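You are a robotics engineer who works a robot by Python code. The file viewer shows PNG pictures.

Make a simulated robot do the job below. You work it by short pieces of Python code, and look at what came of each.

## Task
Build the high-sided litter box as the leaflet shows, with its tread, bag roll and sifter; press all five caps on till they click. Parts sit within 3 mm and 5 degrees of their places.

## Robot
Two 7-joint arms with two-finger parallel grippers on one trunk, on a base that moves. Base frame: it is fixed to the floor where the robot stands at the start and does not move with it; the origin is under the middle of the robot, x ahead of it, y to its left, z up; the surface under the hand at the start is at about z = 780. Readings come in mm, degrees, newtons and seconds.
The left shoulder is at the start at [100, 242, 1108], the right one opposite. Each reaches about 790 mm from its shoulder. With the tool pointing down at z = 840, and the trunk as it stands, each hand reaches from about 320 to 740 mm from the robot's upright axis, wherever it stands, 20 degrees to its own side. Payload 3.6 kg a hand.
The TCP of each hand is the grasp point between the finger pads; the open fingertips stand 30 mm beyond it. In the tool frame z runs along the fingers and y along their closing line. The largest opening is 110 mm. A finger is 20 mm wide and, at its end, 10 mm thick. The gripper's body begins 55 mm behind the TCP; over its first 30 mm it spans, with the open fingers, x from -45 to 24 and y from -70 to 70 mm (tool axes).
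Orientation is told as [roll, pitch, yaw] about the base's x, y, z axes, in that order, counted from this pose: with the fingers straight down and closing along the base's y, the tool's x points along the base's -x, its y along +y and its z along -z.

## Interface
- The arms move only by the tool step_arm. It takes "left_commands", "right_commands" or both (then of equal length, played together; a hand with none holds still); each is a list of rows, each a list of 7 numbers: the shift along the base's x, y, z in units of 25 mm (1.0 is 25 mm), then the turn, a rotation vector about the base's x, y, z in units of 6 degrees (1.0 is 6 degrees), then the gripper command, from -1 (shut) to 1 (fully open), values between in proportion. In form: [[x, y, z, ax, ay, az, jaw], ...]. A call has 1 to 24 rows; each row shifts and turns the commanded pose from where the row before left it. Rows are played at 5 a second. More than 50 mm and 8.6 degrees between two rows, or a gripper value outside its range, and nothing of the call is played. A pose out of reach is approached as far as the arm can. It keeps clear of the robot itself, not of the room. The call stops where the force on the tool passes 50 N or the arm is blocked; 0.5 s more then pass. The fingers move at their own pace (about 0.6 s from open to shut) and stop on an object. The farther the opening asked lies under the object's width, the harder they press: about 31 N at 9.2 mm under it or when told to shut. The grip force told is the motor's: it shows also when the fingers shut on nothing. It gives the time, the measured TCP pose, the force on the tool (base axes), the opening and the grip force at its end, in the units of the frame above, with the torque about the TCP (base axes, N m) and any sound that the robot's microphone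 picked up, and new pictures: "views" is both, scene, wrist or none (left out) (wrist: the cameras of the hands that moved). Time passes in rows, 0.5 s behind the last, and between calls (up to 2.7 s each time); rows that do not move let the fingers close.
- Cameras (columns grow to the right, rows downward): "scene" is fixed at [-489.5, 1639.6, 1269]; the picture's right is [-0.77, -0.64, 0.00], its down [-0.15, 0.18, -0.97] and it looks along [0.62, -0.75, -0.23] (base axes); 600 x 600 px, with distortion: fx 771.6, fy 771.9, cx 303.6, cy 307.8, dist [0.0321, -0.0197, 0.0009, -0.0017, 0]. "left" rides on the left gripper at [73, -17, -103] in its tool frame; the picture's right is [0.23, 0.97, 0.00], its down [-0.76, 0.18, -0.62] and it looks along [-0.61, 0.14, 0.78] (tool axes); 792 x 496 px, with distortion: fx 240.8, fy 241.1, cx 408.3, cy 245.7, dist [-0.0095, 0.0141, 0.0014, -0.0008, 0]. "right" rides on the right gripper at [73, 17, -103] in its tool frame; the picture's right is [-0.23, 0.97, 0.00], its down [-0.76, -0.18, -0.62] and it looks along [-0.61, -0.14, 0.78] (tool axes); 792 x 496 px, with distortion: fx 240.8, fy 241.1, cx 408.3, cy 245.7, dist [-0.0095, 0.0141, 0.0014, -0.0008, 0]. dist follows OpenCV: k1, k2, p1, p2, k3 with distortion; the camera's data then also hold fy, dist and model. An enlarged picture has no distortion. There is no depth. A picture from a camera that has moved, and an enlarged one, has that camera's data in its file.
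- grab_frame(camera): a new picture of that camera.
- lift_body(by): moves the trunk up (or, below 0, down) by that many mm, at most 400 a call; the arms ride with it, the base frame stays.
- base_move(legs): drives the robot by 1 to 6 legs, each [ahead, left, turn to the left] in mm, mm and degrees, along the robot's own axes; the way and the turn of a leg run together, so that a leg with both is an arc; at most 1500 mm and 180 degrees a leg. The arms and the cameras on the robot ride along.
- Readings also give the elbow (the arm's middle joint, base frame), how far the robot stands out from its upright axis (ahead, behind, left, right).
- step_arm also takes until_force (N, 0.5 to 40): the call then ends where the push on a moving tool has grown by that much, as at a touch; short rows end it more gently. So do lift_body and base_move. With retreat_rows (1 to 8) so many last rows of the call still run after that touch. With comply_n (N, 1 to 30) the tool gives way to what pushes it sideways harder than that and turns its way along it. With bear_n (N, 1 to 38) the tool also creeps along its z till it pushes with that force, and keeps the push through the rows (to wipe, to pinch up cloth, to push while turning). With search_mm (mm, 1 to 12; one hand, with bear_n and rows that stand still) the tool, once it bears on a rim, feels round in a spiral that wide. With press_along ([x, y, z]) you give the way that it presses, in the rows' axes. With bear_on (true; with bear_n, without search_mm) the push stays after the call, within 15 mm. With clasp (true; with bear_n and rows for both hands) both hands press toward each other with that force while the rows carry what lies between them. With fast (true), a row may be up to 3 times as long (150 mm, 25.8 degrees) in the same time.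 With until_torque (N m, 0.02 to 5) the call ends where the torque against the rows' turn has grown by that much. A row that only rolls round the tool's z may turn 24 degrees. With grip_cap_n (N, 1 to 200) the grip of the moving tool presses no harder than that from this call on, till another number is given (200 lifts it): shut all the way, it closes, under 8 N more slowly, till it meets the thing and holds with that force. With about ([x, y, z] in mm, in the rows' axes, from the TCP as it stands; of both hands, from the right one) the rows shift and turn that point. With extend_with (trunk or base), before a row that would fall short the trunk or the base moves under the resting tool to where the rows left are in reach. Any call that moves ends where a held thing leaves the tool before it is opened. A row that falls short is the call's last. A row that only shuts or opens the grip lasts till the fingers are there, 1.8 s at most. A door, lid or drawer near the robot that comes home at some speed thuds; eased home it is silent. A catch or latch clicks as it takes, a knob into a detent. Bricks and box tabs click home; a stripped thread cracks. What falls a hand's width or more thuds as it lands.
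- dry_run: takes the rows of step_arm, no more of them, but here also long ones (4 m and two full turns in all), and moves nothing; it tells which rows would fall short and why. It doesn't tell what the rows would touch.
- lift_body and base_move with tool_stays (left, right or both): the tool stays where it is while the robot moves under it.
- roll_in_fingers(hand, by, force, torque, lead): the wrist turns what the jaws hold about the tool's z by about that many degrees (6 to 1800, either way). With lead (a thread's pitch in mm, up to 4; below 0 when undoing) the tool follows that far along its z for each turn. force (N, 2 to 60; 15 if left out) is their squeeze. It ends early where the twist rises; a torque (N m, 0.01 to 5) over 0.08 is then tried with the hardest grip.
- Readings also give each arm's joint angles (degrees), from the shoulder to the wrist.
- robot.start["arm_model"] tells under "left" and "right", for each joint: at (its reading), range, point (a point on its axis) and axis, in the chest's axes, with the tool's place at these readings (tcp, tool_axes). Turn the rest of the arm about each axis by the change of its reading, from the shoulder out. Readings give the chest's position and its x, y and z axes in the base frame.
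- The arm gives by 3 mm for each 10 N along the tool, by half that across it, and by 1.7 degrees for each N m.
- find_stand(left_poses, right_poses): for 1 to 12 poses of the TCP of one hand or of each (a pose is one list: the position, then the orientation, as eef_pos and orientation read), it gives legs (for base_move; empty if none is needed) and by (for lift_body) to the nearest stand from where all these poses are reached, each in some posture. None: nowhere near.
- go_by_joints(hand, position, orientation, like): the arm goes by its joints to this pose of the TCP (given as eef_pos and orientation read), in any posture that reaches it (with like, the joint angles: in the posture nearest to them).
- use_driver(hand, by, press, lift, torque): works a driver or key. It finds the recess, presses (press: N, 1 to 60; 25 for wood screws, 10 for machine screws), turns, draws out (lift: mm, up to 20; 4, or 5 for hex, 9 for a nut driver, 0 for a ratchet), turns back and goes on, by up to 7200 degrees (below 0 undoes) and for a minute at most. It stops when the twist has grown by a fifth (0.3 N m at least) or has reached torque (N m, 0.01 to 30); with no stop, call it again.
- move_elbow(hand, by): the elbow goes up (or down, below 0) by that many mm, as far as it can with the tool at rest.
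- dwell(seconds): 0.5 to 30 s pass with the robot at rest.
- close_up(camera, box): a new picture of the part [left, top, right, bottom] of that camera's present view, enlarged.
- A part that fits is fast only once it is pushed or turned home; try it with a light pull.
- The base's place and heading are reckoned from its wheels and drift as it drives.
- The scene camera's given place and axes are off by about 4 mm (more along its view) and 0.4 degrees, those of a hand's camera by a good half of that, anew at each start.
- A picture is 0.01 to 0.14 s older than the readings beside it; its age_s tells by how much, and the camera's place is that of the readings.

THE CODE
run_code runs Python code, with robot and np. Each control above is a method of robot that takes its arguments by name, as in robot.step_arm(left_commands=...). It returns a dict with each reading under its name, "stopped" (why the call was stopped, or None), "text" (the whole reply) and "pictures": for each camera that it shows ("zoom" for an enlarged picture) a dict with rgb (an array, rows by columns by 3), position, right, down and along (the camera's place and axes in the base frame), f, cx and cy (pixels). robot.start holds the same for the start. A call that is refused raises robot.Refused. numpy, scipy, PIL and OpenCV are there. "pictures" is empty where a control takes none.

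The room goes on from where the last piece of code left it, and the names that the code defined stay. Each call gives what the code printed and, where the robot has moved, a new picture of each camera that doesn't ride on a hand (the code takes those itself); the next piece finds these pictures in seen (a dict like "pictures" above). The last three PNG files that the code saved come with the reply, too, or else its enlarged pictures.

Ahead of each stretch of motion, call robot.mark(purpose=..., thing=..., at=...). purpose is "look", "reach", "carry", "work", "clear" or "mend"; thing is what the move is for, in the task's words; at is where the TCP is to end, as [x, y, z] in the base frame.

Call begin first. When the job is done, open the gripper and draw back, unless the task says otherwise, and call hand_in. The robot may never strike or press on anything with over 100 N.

Request:
begin()

```text
The code runs in /workdir/runs/start0.
t: 0.0
left_eef_pos: [337.3, 291.5, 1090.0]
left_orientation: [0.0, 0.0, 0.1]
left_contact_force: [-0.8, -0.4, 0.0]
left_wrist_torque: [0.0, -0.01, -0.02]
left_opening: 110.1
left_finger_force: 0.1
left_joint angles: [18.1, 133.9, 16.5, 132.2, 163.5, -90.2, 67.3]
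left_elbow: [104.0, 458.7, 1334.3]
right_eef_pos: [407.8, -59.2, 1061.5]
right_orientation: [-0.1, 0.1, 0.0]
right_contact_force: [0.5, 0.9, -0.3]
right_wrist_torque: [0.0, 0.03, 0.0]
right_opening: 110.1
right_finger_force: 0.1
right_joint angles: [130.1, 24.7, -92.0, 111.7, -98.6, 109.0, -128.6]
right_elbow: [364.7, -346.5, 1243.7]
trunk travel left (down, up): [-225.0, 538.0]
robot x, y, heading: [-6.7, -1.3, 0.1]
stands out: [467.0, 275.0, 538.0, 401.0]
chest position: [80.6, 0.7, 1111.9]
chest axes: [[0.9747, 0.0, -0.2233], [0.0, 1.0, -0.0001], [0.2233, 0.0001, 0.9747]]
at 0 s; pictures: scene
```

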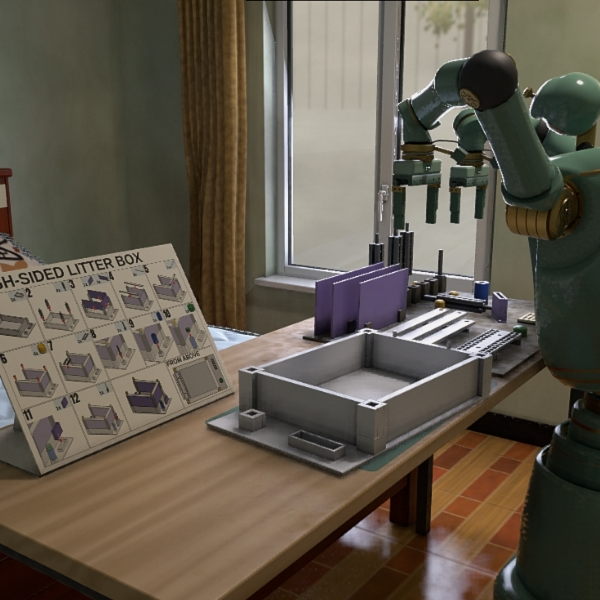

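```python
from PIL import Image
import cv2, json
def save(p,name): Image.fromarray(p['rgb']).save(name)
print(robot.start.keys())
r=robot.close_up(camera='scene',box=[0,235,240,475]); save(r['pictures']['zoom'],'leaf.png')
print(r['text'])
print({k:v for k,v in r['pictures']['zoom'].items() if k!='rgb'}, r['pictures']['zoom']['rgb'].shape)
L=robot.grab_frame(camera='left'); R=robot.grab_frame(camera='right')
save(L['pictures']['left'],'l.png'); save(R['pictures']['right'],'r.png')
print({k:v for k,v in L['pictures']['left'].items() if k!='rgb'})
print(robot.start['arm_model'])
```

```text
dict_keys(['stopped', 'text', 't', 'left_eef_pos', 'left_orientation', 'left_contact_force', 'left_wrist_torque', 'left_opening', 'left_finger_force', 'left_joint angles', 'left_elbow', 'right_eef_pos', 'right_orientation', 'right_contact_force', 'right_wrist_torque', 'right_opening', 'right_finger_force', 'right_joint angles', 'right_elbow', 'trunk travel left (down, up)', 'robot x, y, heading', 'stands out', 'chest position', 'chest axes', 'pictures', 'arm_model'])
2.51 times; it has an f, cx and cy of its own
{'position': array([-489.5, 1639.6, 1269. ]), 'right': array([-0.7722, -0.6354,  0.    ]), 'down': array([-0.1466,  0.1781, -0.973 ]), 'along': array([ 0.6183, -0.7514, -0.2307]), 'f': 1933.8, 'cx': 757.3, 'cy': 182.1, 'age_s': 0.086} (600, 600, 3)
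{'position': array([ 263.6,  275.4, 1192.8]), 'right': array([-2.280e-01,  9.737e-01, -7.000e-04]), 'down': array([0.7621, 0.1788, 0.6223]), 'along': array([ 0.606 ,  0.1413, -0.7828]), 'f': 240.8, 'cx': 408.3, 'cy': 245.7, 'fy': 241.1, 'dist': array([-0.0095,  0.0141,  0.0014, -0.0008,  0.    ]), 'model': 'radial', 'age_s': 0.109}
{'left': {'at': [18.14, 133.89, 16.53, 132.15, 163.52, -90.2, 67.27], 'range': [[-66.0, 170.0], [-23.0, 147.0], [-147.0, 147.0], [2.0, 144.0], [-164.0, 164.0], [-164.0, 164.0], [-172.0, 172.0]], 'point': [[19.4, 173.6, 0.2], [19.4, 241.6, 0.2], [-0.9, 309.1, 61.8], [-23.4, 460.7, 220.1], [59.7, 414.4, 237.0], [211.1, 291.0, 222.1], [223.5, 291.0, 168.5]], 'axis': [[0.0, -1.0, -0.0001], [0.9501, 0.0, 0.3119], [0.2162, -0.7206, -0.6587], [0.4858, 0.6647, -0.5677], [-0.773, 0.6299, 0.076], [-0.8902, -0.3356, 0.3081], [-0.2245, -0.0002, 0.9745]], 'slides': [False, False, False, False, False, False, False], 'tcp': [253.8, 291.0, 37.0], 'tool_axes': [[-0.9745, -0.0012, -0.2245], [-0.0012, 1.0, -0.0001], [0.2245, 0.0002, -0.9745]]}, 'right': {'at': [130.08, 24.68, -92.03, 111.68, -98.62, 109.04, -128.59], 'range': [[-66.0, 170.0], [-23.0, 147.0], [-147.0, 147.0], [2.0, 144.0], [-164.0, 164.0], [-164.0, 164.0], [-172.0, 172.0]], 'point': [[19.4, -173.8, 0.2], [19.4, -241.8, 0.1], [84.4, -280.9, 54.9], [246.2, -345.6, 189.8], [274.3, -255.2, 209.1], [286.3, -59.7, 210.7], [298.6, -59.7, 157.1]], 'axis': [[0.0, -1.0, -0.0001], [0.6442, 0.0001, -0.7648], [0.695, -0.4176, 0.5853], [-0.6325, 0.0322, 0.7739], [0.0611, 0.9981, 0.0084], [-0.5485, 0.5401, -0.6384], [0.2229, 0.0002, -0.9749]], 'slides': [False, False, False, False, False, False, False], 'tcp': [328.6, -59.7, 25.5], 'tool_axes': [[-0.9749, -0.0002, -0.2229], [-0.0002, 1.0, 0.0001], [0.2229, 0.0002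, -0.9749]]}}
at 0 s; pictures: leaf.png, l.png, r.png
```

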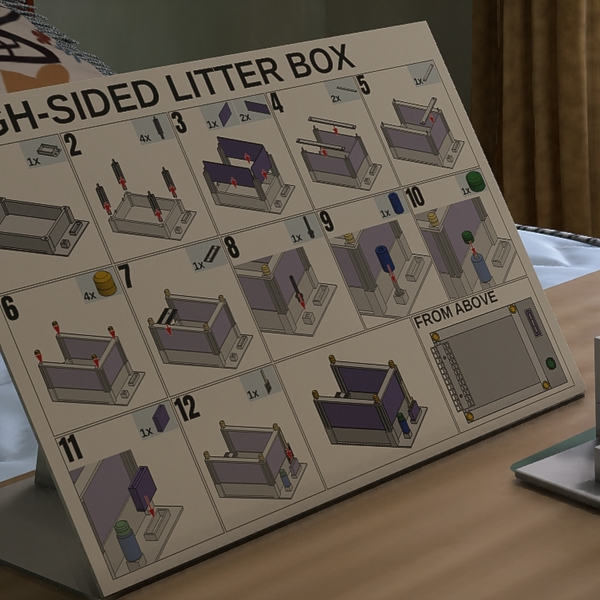

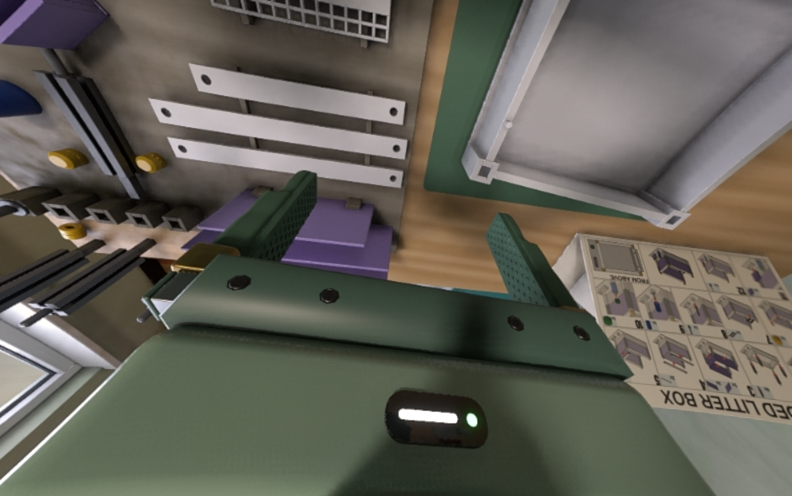

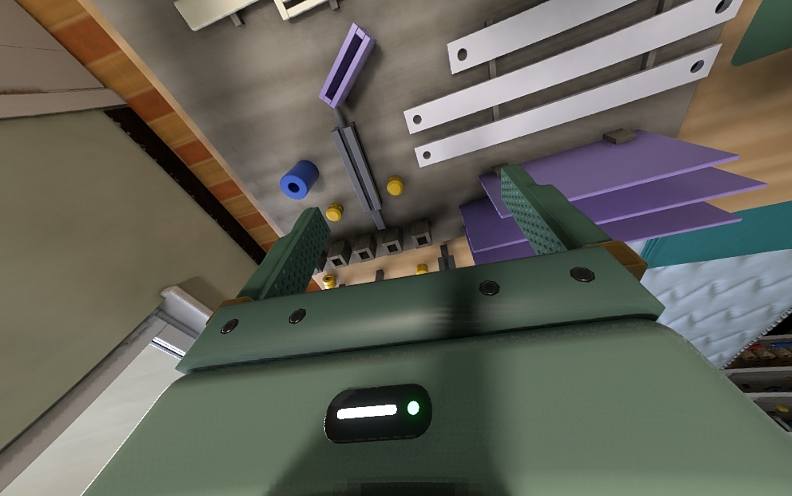

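```python
def zoom(cam,box,name=None):
    p=robot.close_up(camera=cam,box=list(box))['pictures']['zoom']
    if name: save(p,name)
    return p
def up(p,name,s=2,gain=1.5):
    im=np.clip(p['rgb'].astype(float)*gain,0,255).astype(np.uint8)
    Image.fromarray(cv2.resize(im,None,fx=s,fy=s,interpolation=cv2.INTER_CUBIC)).save(name)
up(zoom('scene',[0,270,100,370]),'a.png')
up(zoom('scene',[75,250,175,350]),'b.png')
up(zoom('scene',[0,335,100,435]),'c.png')
```

```text
at 0 s; pictures: a.png, b.png, c.png
```

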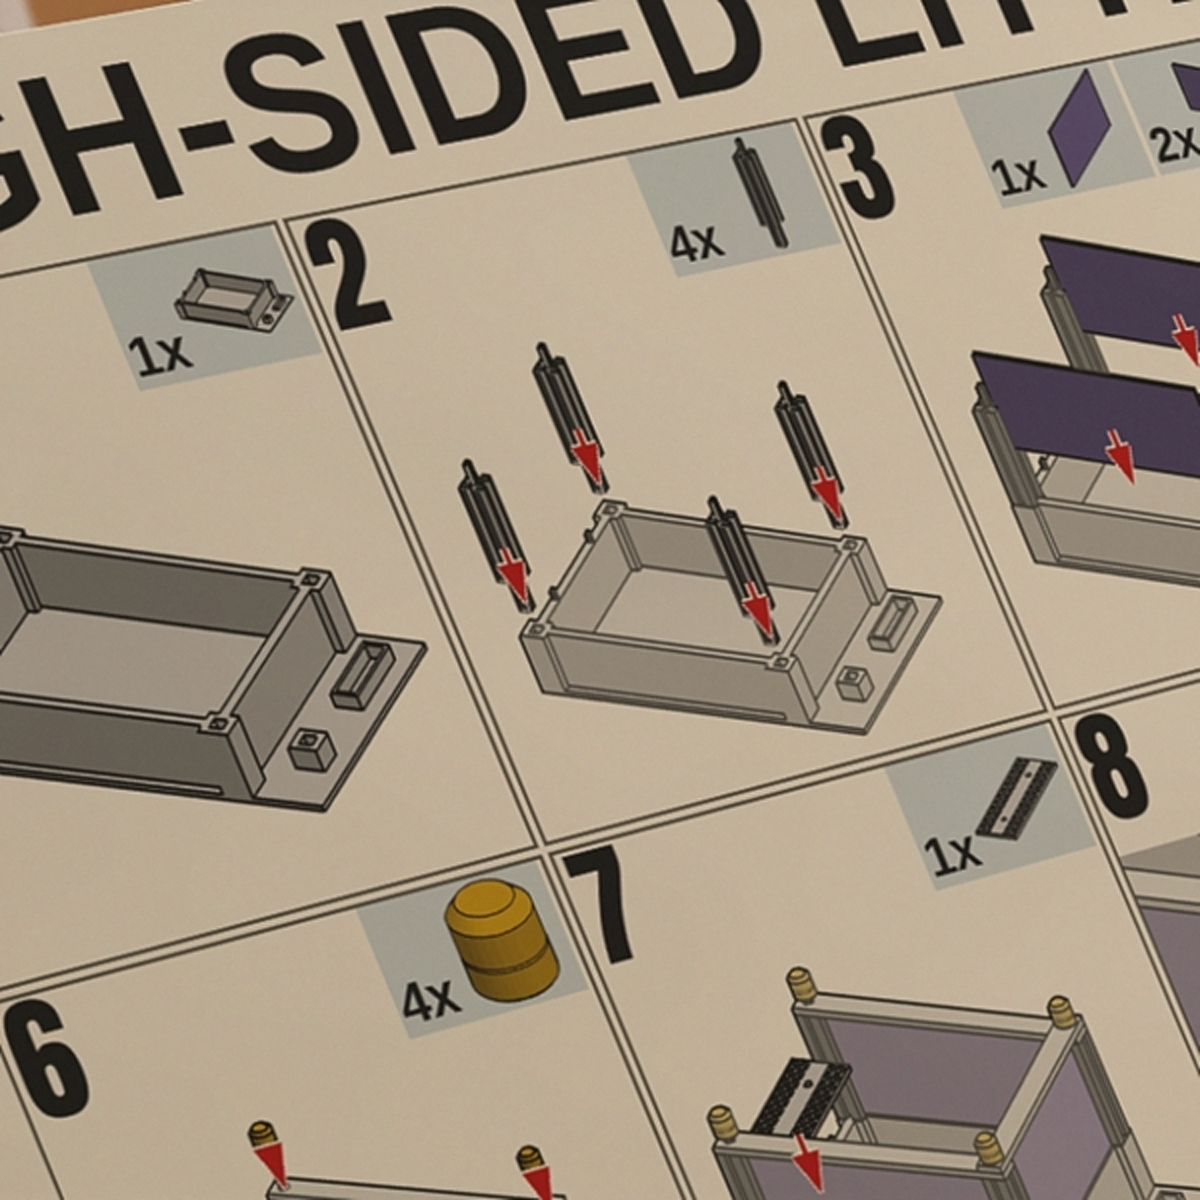

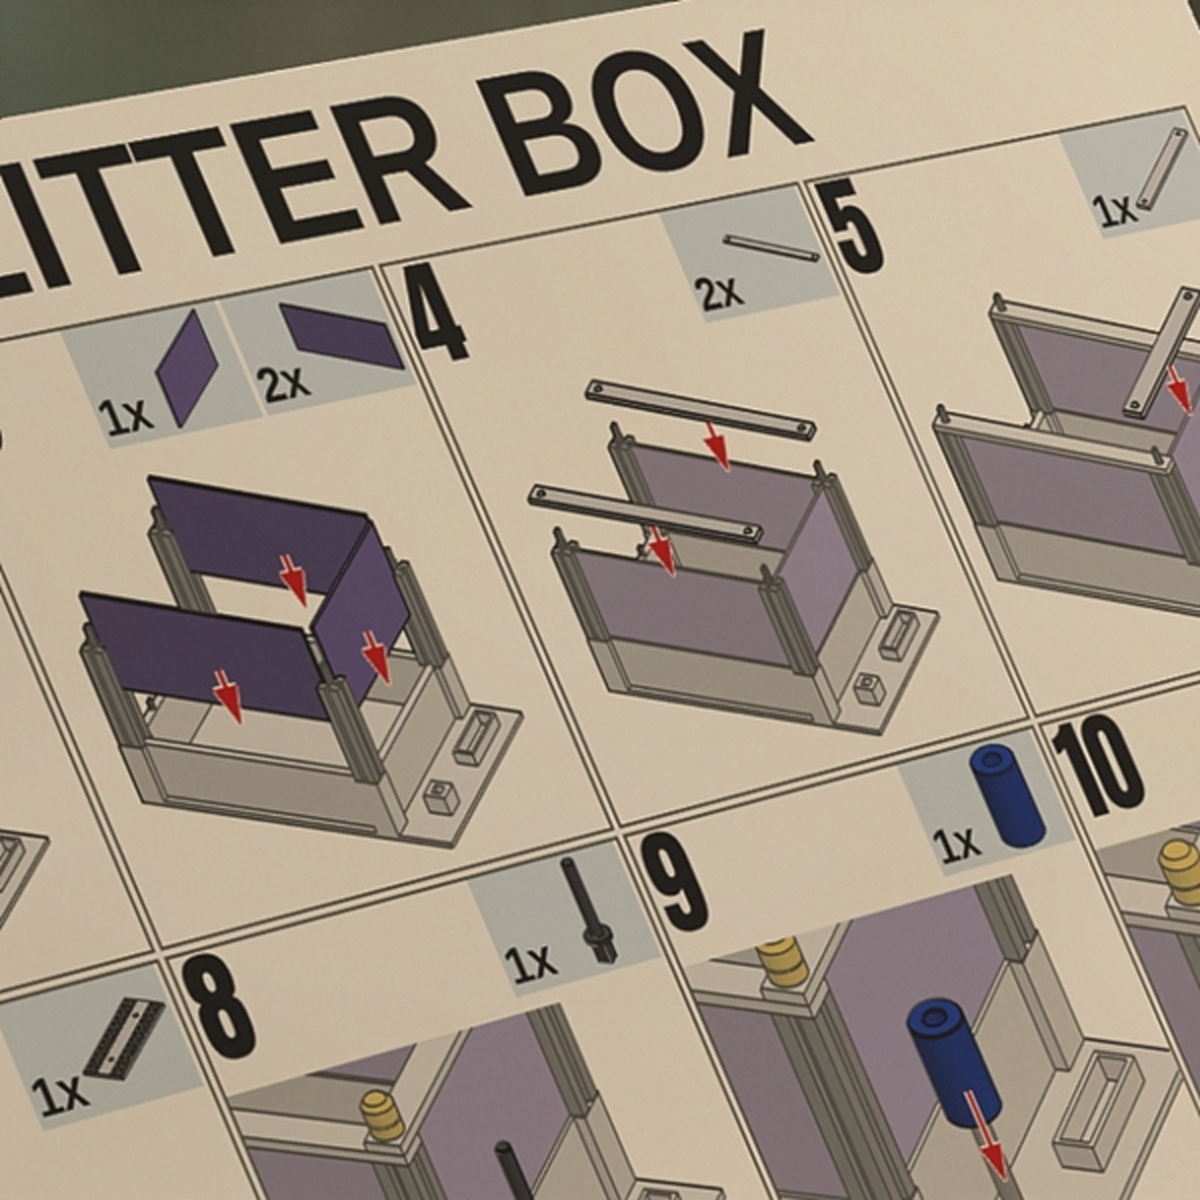

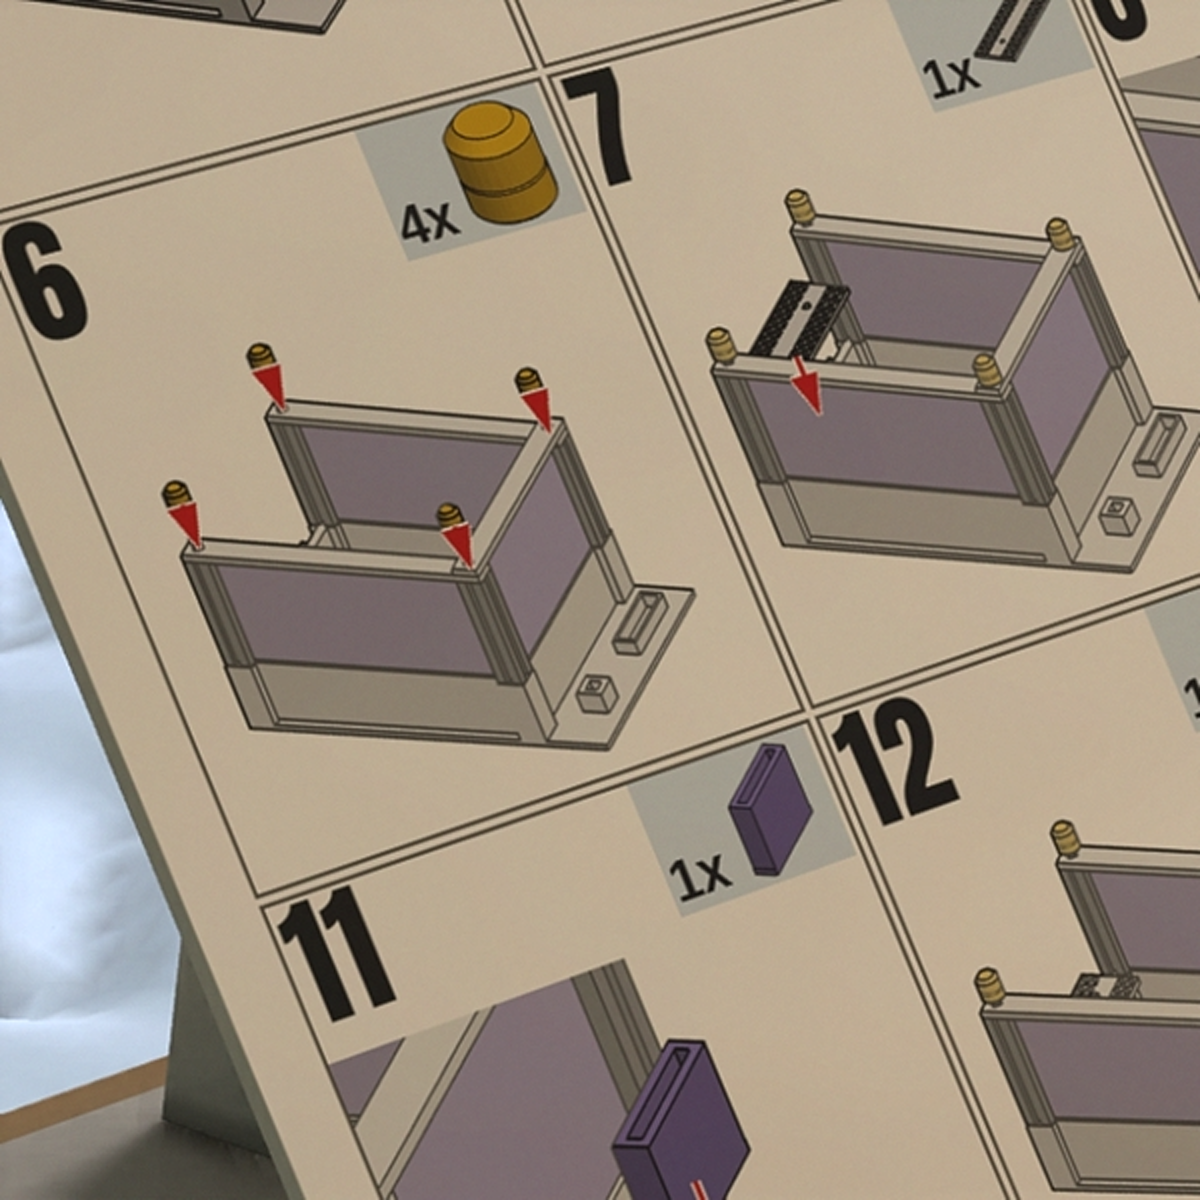

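```python
up(zoom('scene',[100,295,200,395]),'a.png')
up(zoom('scene',[20,380,120,480]),'b.png')
up(zoom('scene',[125,340,230,445]),'c.png')
```

```text
at 0 s; pictures: a.png, b.png, c.png
```

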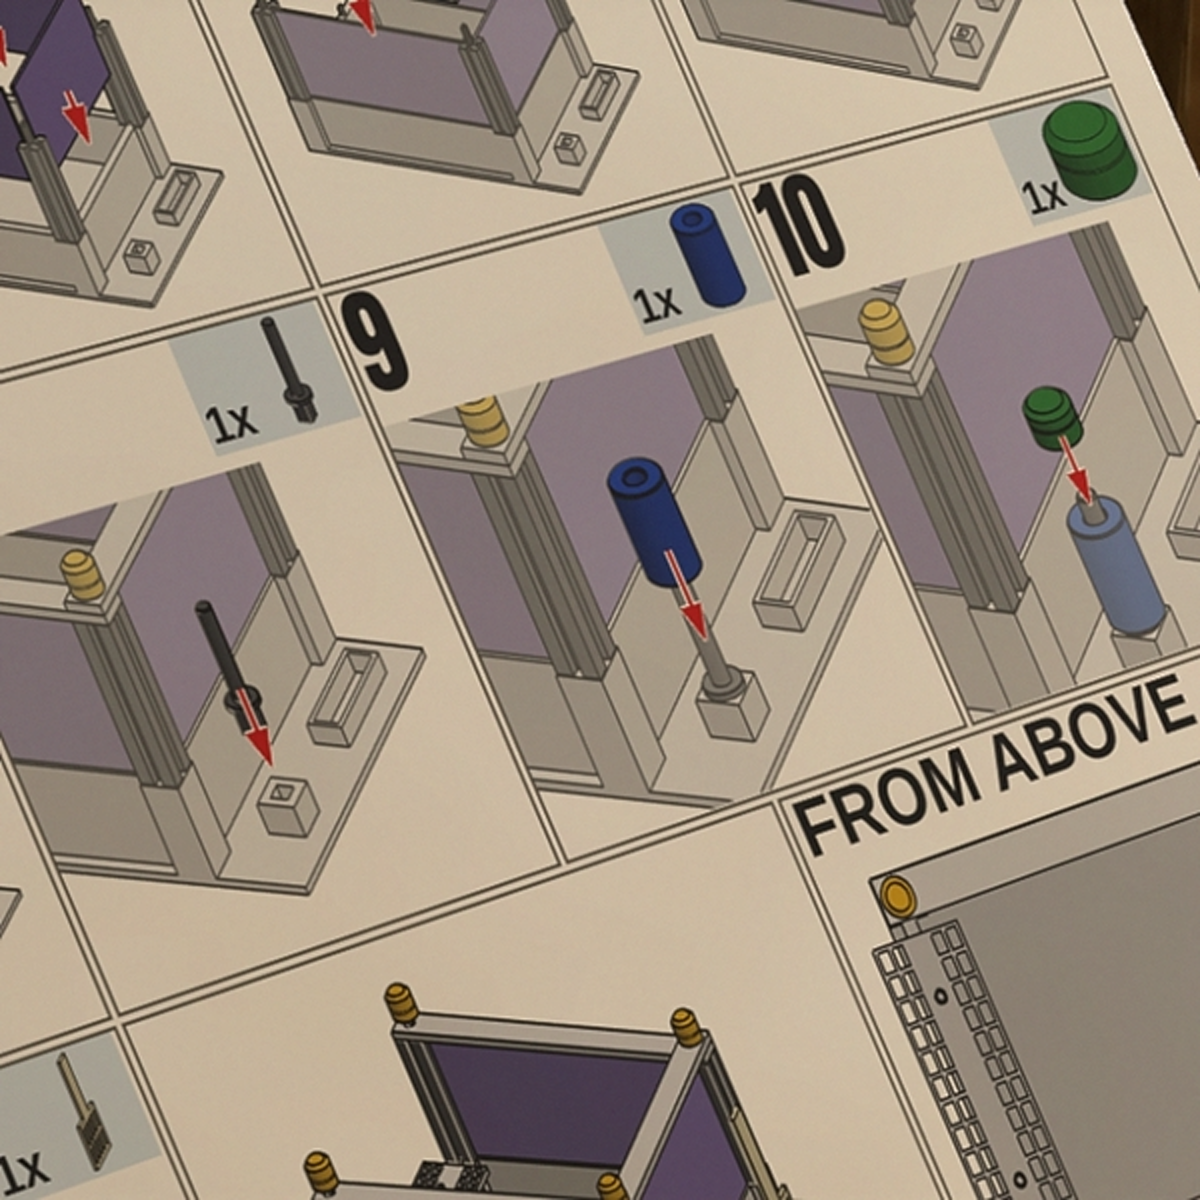

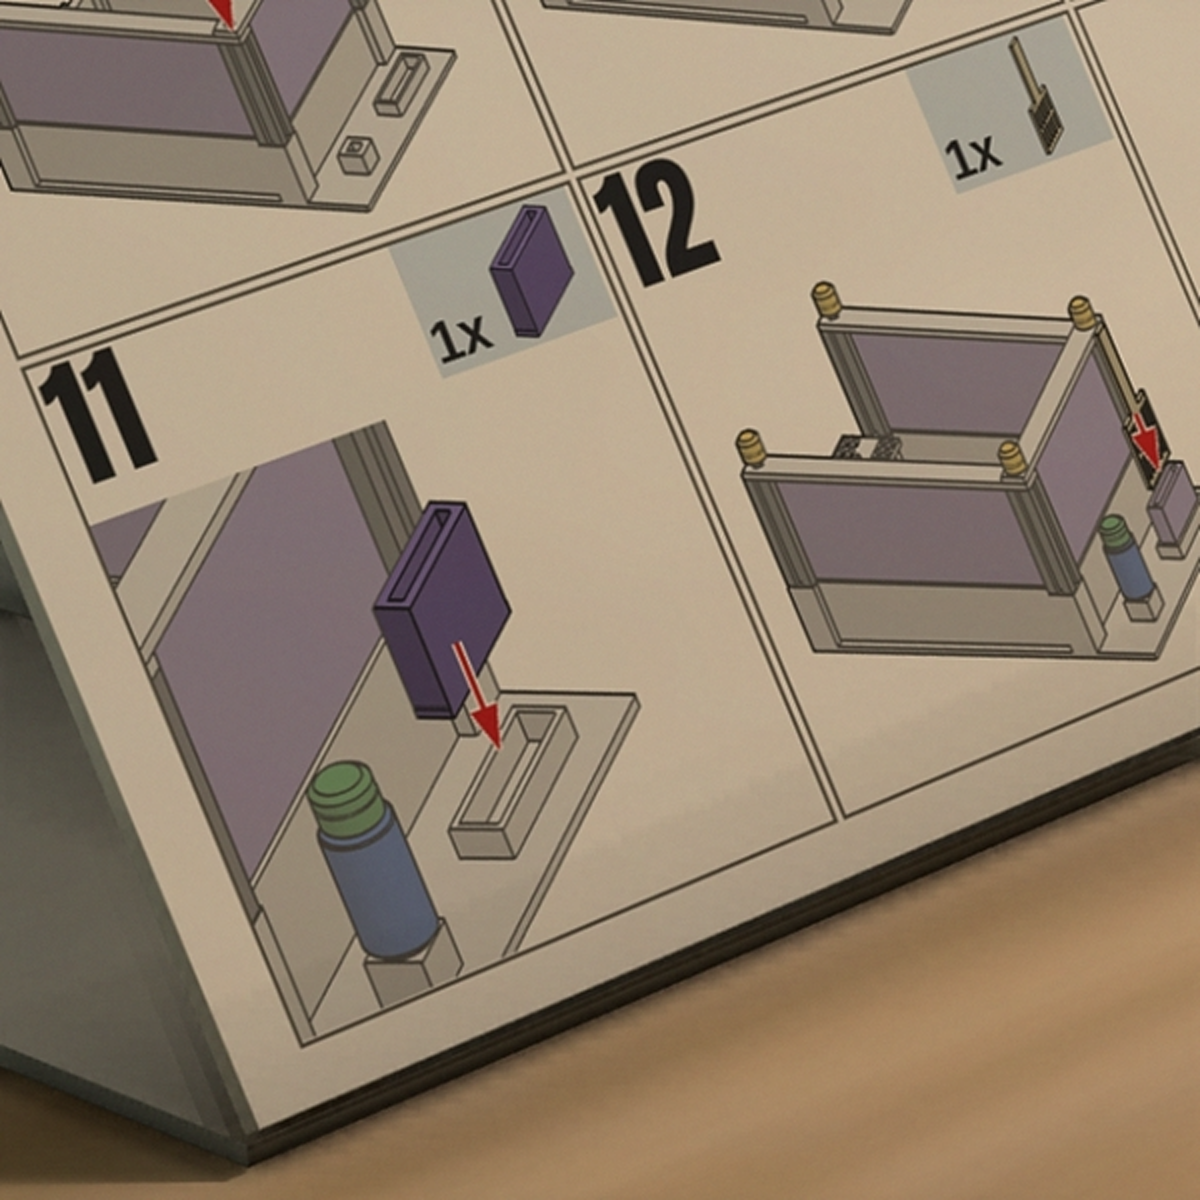

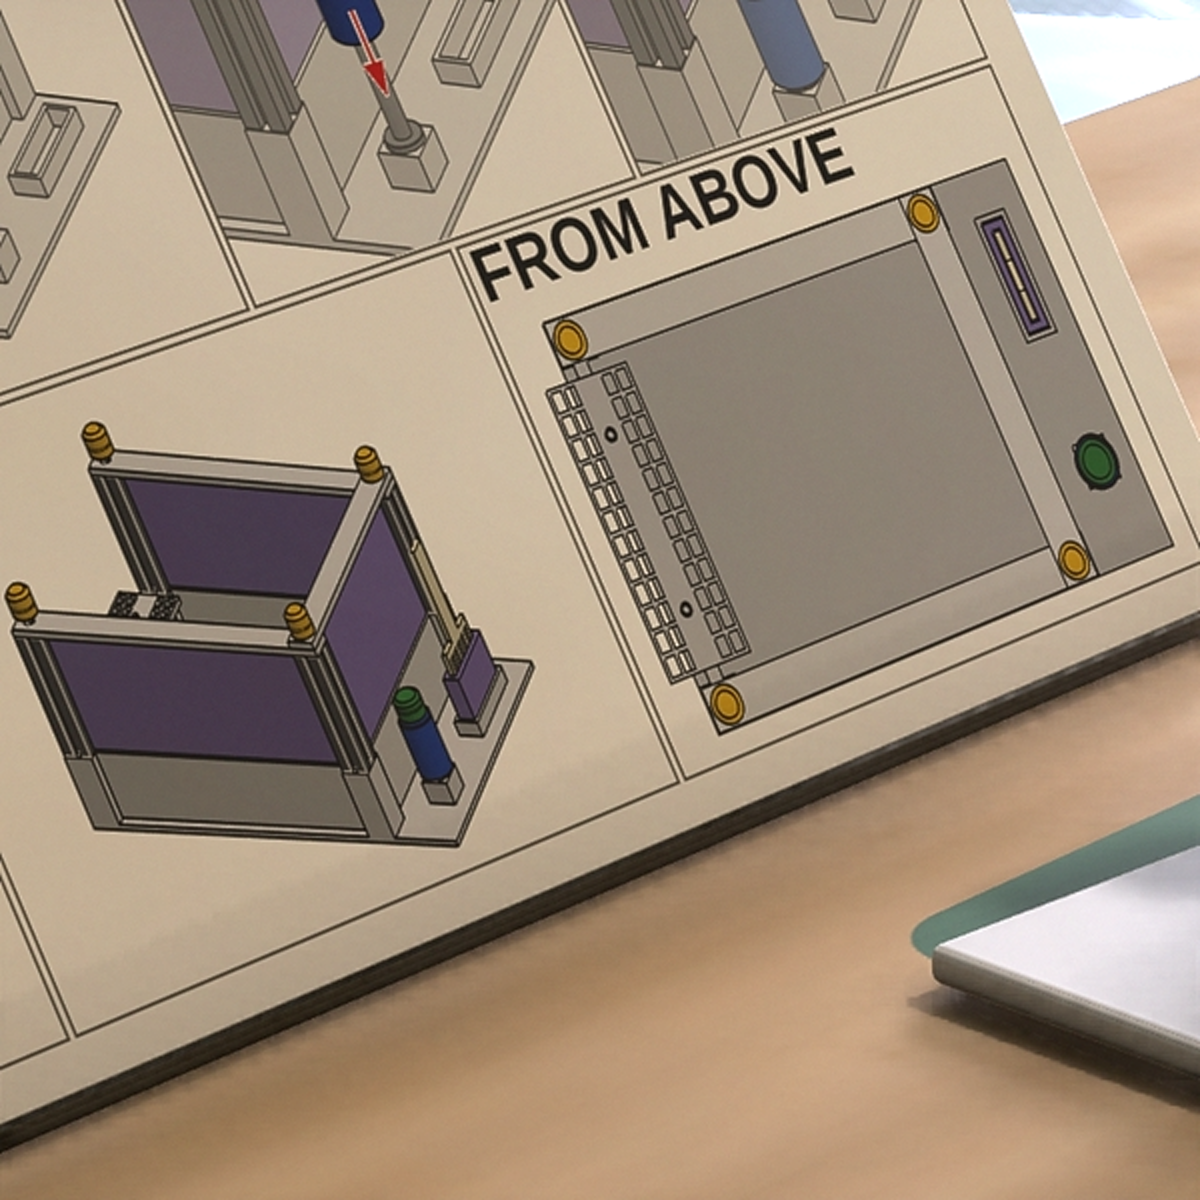

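```python
up(zoom('scene',[195,300,395,500]),'a.png',gain=1.2)
up(zoom('scene',[300,210,450,360]),'b.png',gain=1.2)
up(zoom('scene',[400,240,550,390]),'c.png',gain=1.2)
```

```text
at 0 s; pictures: a.png, b.png, c.png
```

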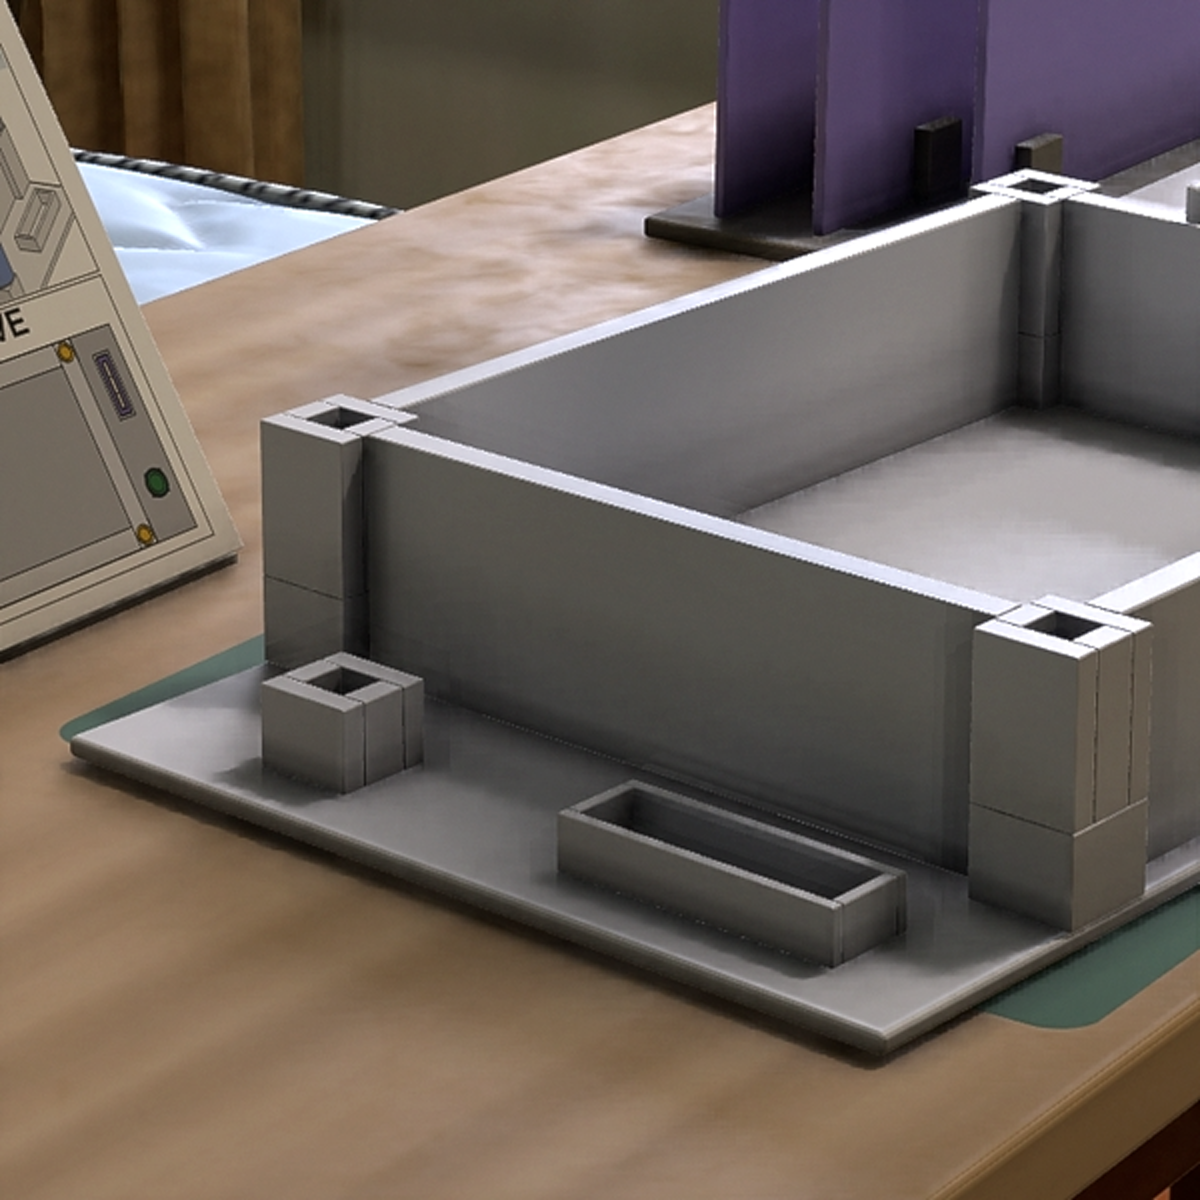

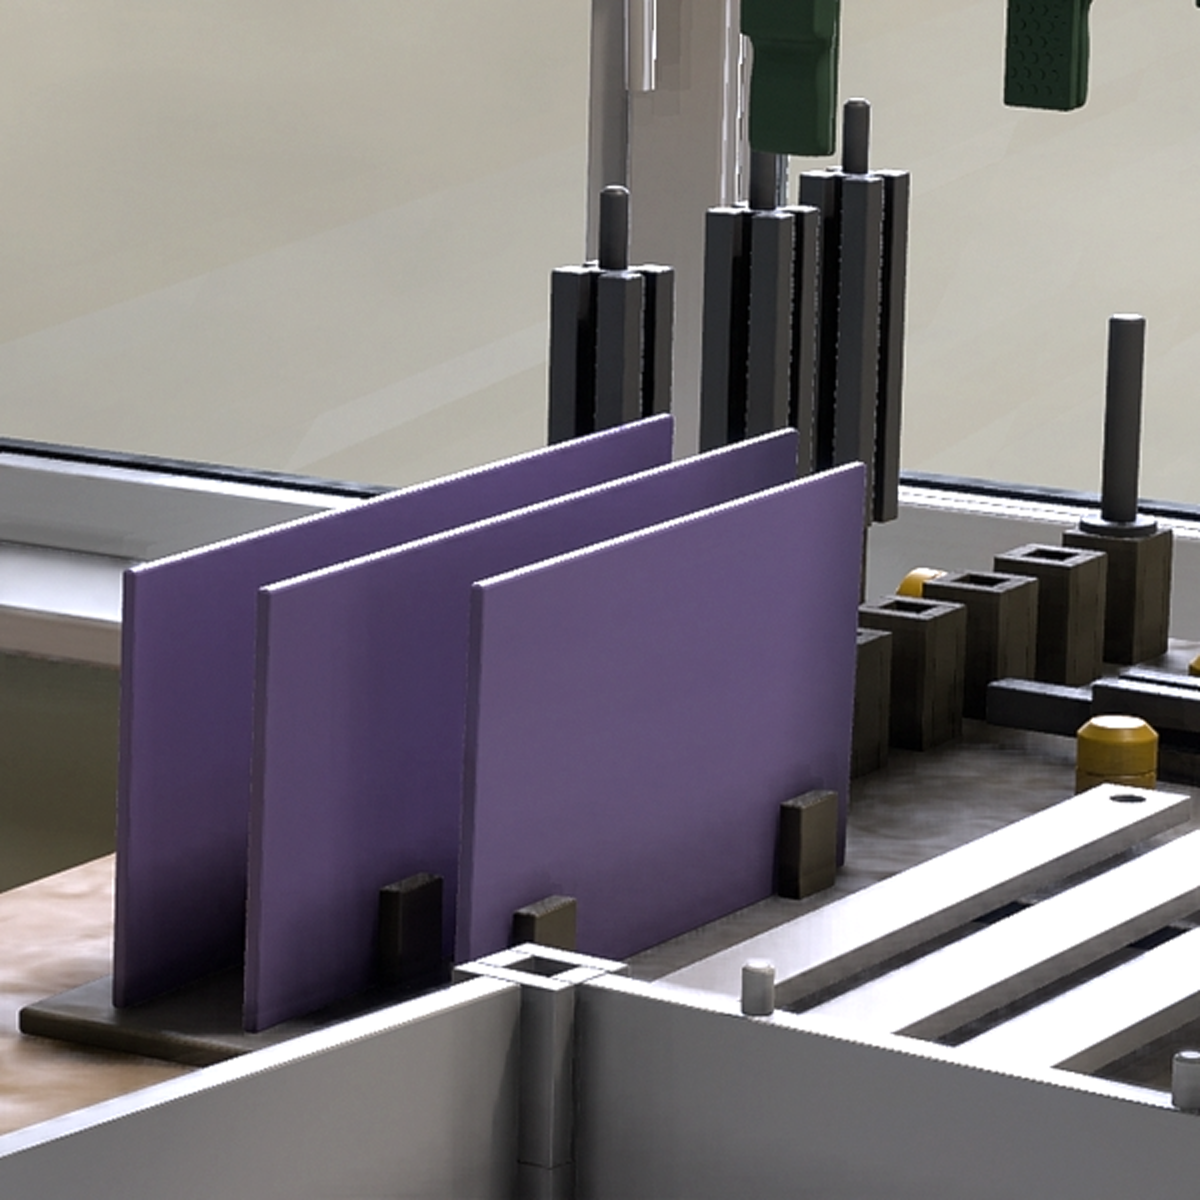

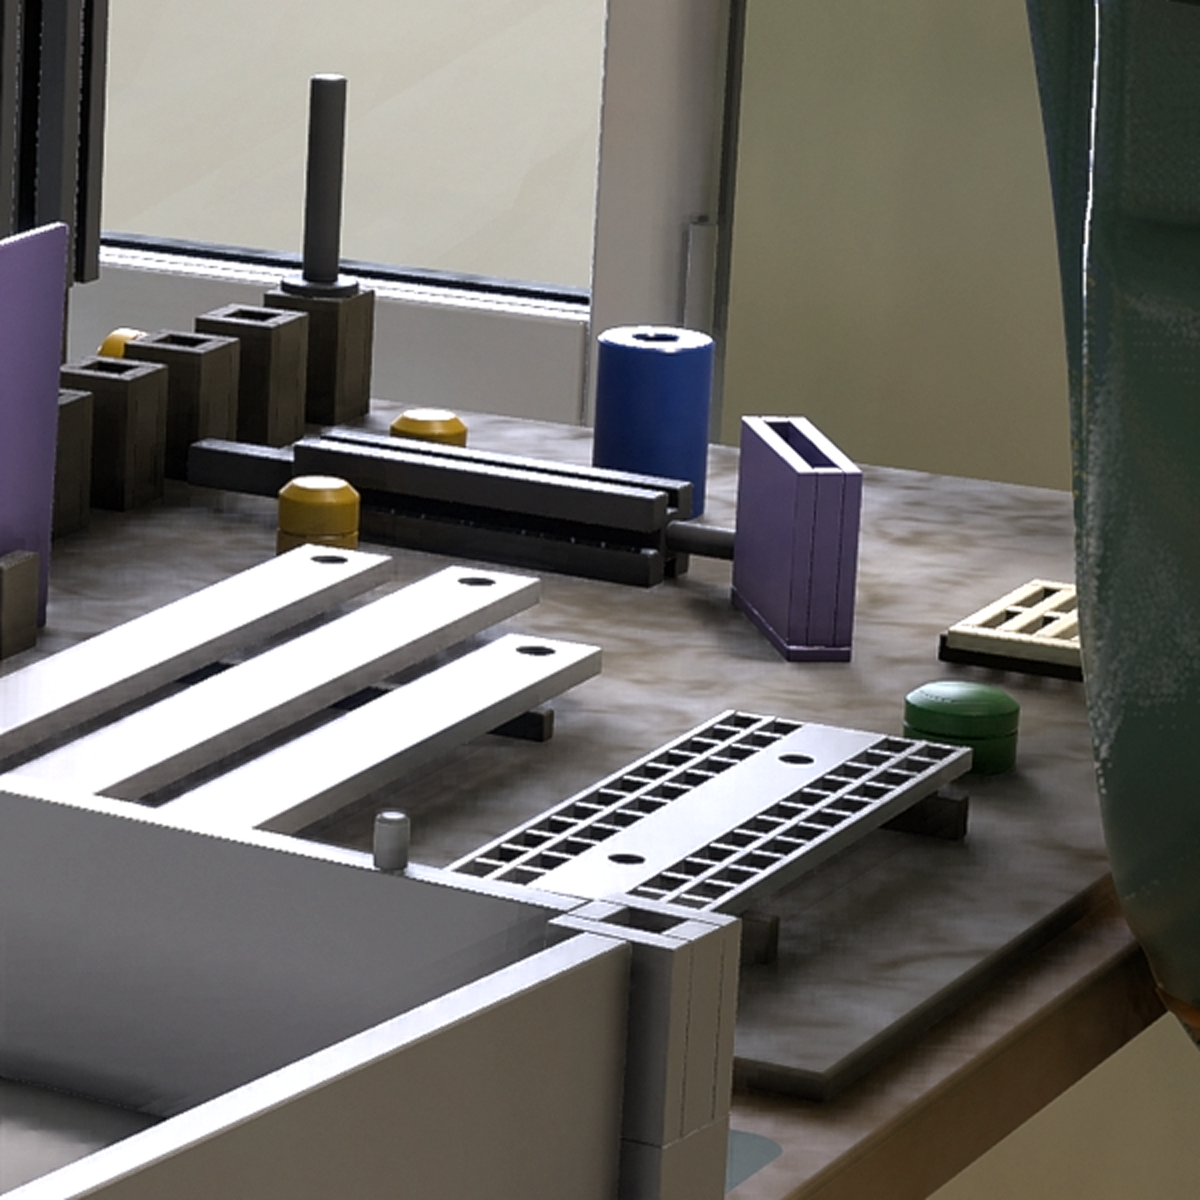

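```python
def ray(p,u,v):
    if 'dist' in p and p.get('dist') is not None:
        K=np.array([[p['f'],0,p['cx']],[0,p.get('fy',p['f']),p['cy']],[0,0,1]])
        x,y=cv2.undistortPoints(np.array([[[u,v]]],float),K,np.array(p['dist'],float))[0,0]
    else:
        x=(u-p['cx'])/p['f']; y=(v-p['cy'])/p['f']
    d=x*np.array(p['right'])+y*np.array(p['down'])+np.array(p['along'])
    return np.array(p['position'],float), d/np.linalg.norm(d)
def onz(p,u,v,z):
    o,d=ray(p,u,v); return o+d*(z-o[2])/d[2]
def proj(p,X):
    X=np.asarray(X,float); D=X-np.array(p['position'])
    a=D@np.array(p['along']); x=D@np.array(p['right'])/a; y=D@np.array(p['down'])/a
    if 'dist' in p and p.get('dist') is not None:
        k1,k2,p1,p2,k3=p['dist']; r2=x*x+y*y; s=1+k1*r2+k2*r2*r2+k3*r2**3
        x,y=x*s+2*p1*x*y+p2*(r2+2*x*x), y*s+p1*(r2+2*y*y)+2*p2*x*y
    return np.stack([x*p['f']+p['cx'], y*p.get('fy',p['f'])+p['cy']],-1)
def tri(*obs):
    A=np.zeros((3,3));b=np.zeros(3);rs=[]
    for p,u,v in obs:
        o,d=ray(p,u,v);M=np.eye(3)-np.outer(d,d);A+=M;b+=M@o;rs.append((o,M))
    X=np.linalg.solve(A,b)
    return X.round(1),[round(float(np.linalg.norm(M@(X-o))),1) for o,M in rs]
np.set_printoptions(precision=2,suppress=True,linewidth=150)
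L0=L['pictures']['left'];R0=R['pictures']['right']
zl1=zoom('left',[0,0,300,330]);save(zl1,'a.png');print(zl1['rgb'].shape)
zl2=zoom('left',[420,0,792,260]);save(zl2,'b.png');print(zl2['rgb'].shape)
zr1=zoom('right',[160,0,520,300]);save(zr1,'c.png');print(zr1['rgb'].shape)
```

```text
(498, 792, 3)
(498, 792, 3)
(498, 792, 3)
at 0 s; pictures: a.png, b.png, c.png
```

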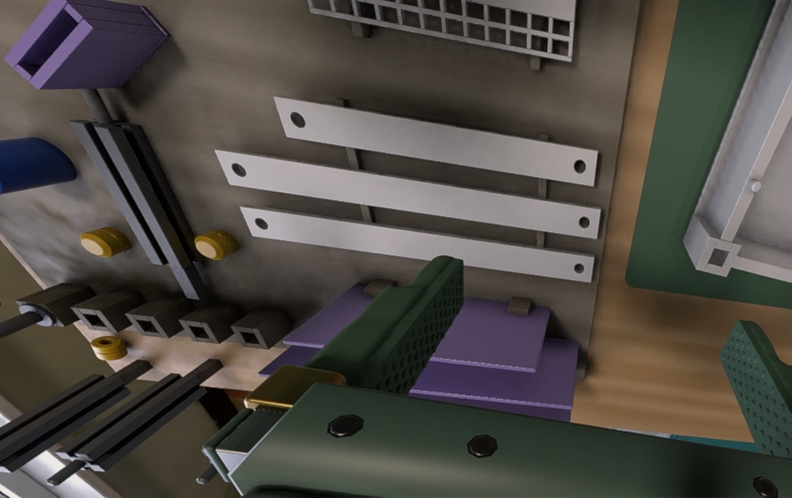

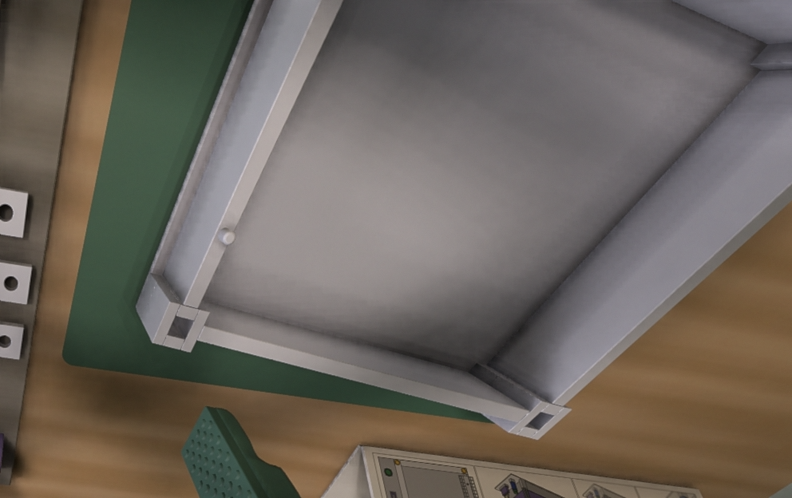

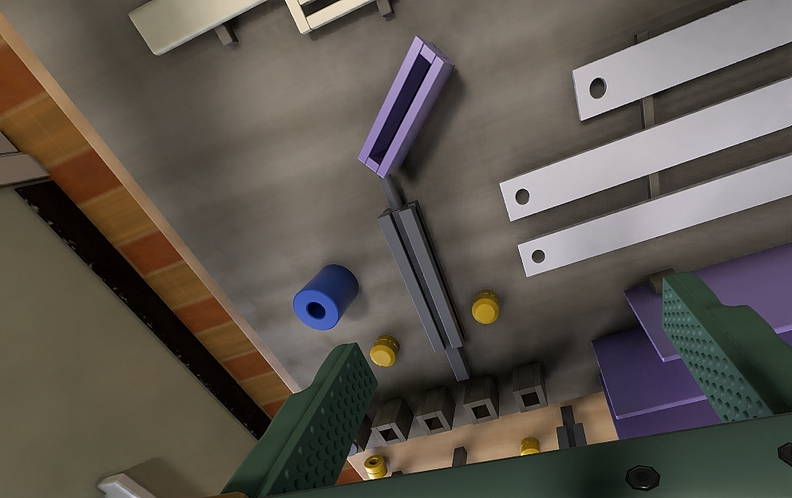

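```python
def ortho(ps,xr,yr,z,s=2.0,grid=50,name=None,gain=1.0):
    # picture: up = +x, left = +y
    xs=np.arange(xr[1],xr[0],-1/s); ys=np.arange(yr[1],yr[0],-1/s)
    X,Y=np.meshgrid(xs,ys,indexing='ij'); P=np.stack([X,Y,np.full_like(X,z)],-1)
    out=np.zeros(X.shape+(3,),np.uint8)
    for p in ps:
        uv=proj(p,P).astype(np.float32); h,w=p['rgb'].shape[:2]
        a=(P-np.array(p['position']))@np.array(p['along'])
        m=(uv[...,0]>=0)&(uv[...,0]<w-1)&(uv[...,1]>=0)&(uv[...,1]<h-1)&(a>0)
        im=cv2.remap(p['rgb'],uv[...,0],uv[...,1],cv2.INTER_CUBIC)
        out[m]=im[m]
    out=np.clip(out*float(gain),0,255).astype(np.uint8).copy()
    if grid:
        for x in np.arange(np.ceil(xr[0]/grid)*grid,xr[1],grid):
            r=int(round((xr[1]-x)*s)); cv2.line(out,(0,r),(12,r),(0,255,255),1); cv2.putText(out,str(int(x)),(14,r+4),0,0.4,(0,255,255),1)
            for y in np.arange(np.ceil(yr[0]/grid)*grid,yr[1],grid):
                c=int(round((yr[1]-y)*s)); cv2.drawMarker(out,(c,r),(0,255,255),cv2.MARKER_CROSS,5,1)
        for y in np.arange(np.ceil(yr[0]/grid)*grid,yr[1],grid):
            c=int(round((yr[1]-y)*s)); cv2.line(out,(c,0),(c,12),(0,255,255),1); cv2.putText(out,str(int(y)),(c-12,24),0,0.4,(0,255,255),1)
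    if name: Image.fromarray(out).save(name)
    return out
ortho([L0,zl1,zl2],(200,850),(-400,800),780,s=1.2,name='a.png',gain=1.3)
ortho([R0,zr1],(200,850),(-500,400),780,s=1.4,name='b.png',gain=1.3)
S0=robot.start['pictures']['scene']
ortho([S0],(150,1000),(-500,1100),780,s=0.9,name='c.png',gain=1.3)
```

```text
at 0 s; pictures: a.png, b.png, c.png
```

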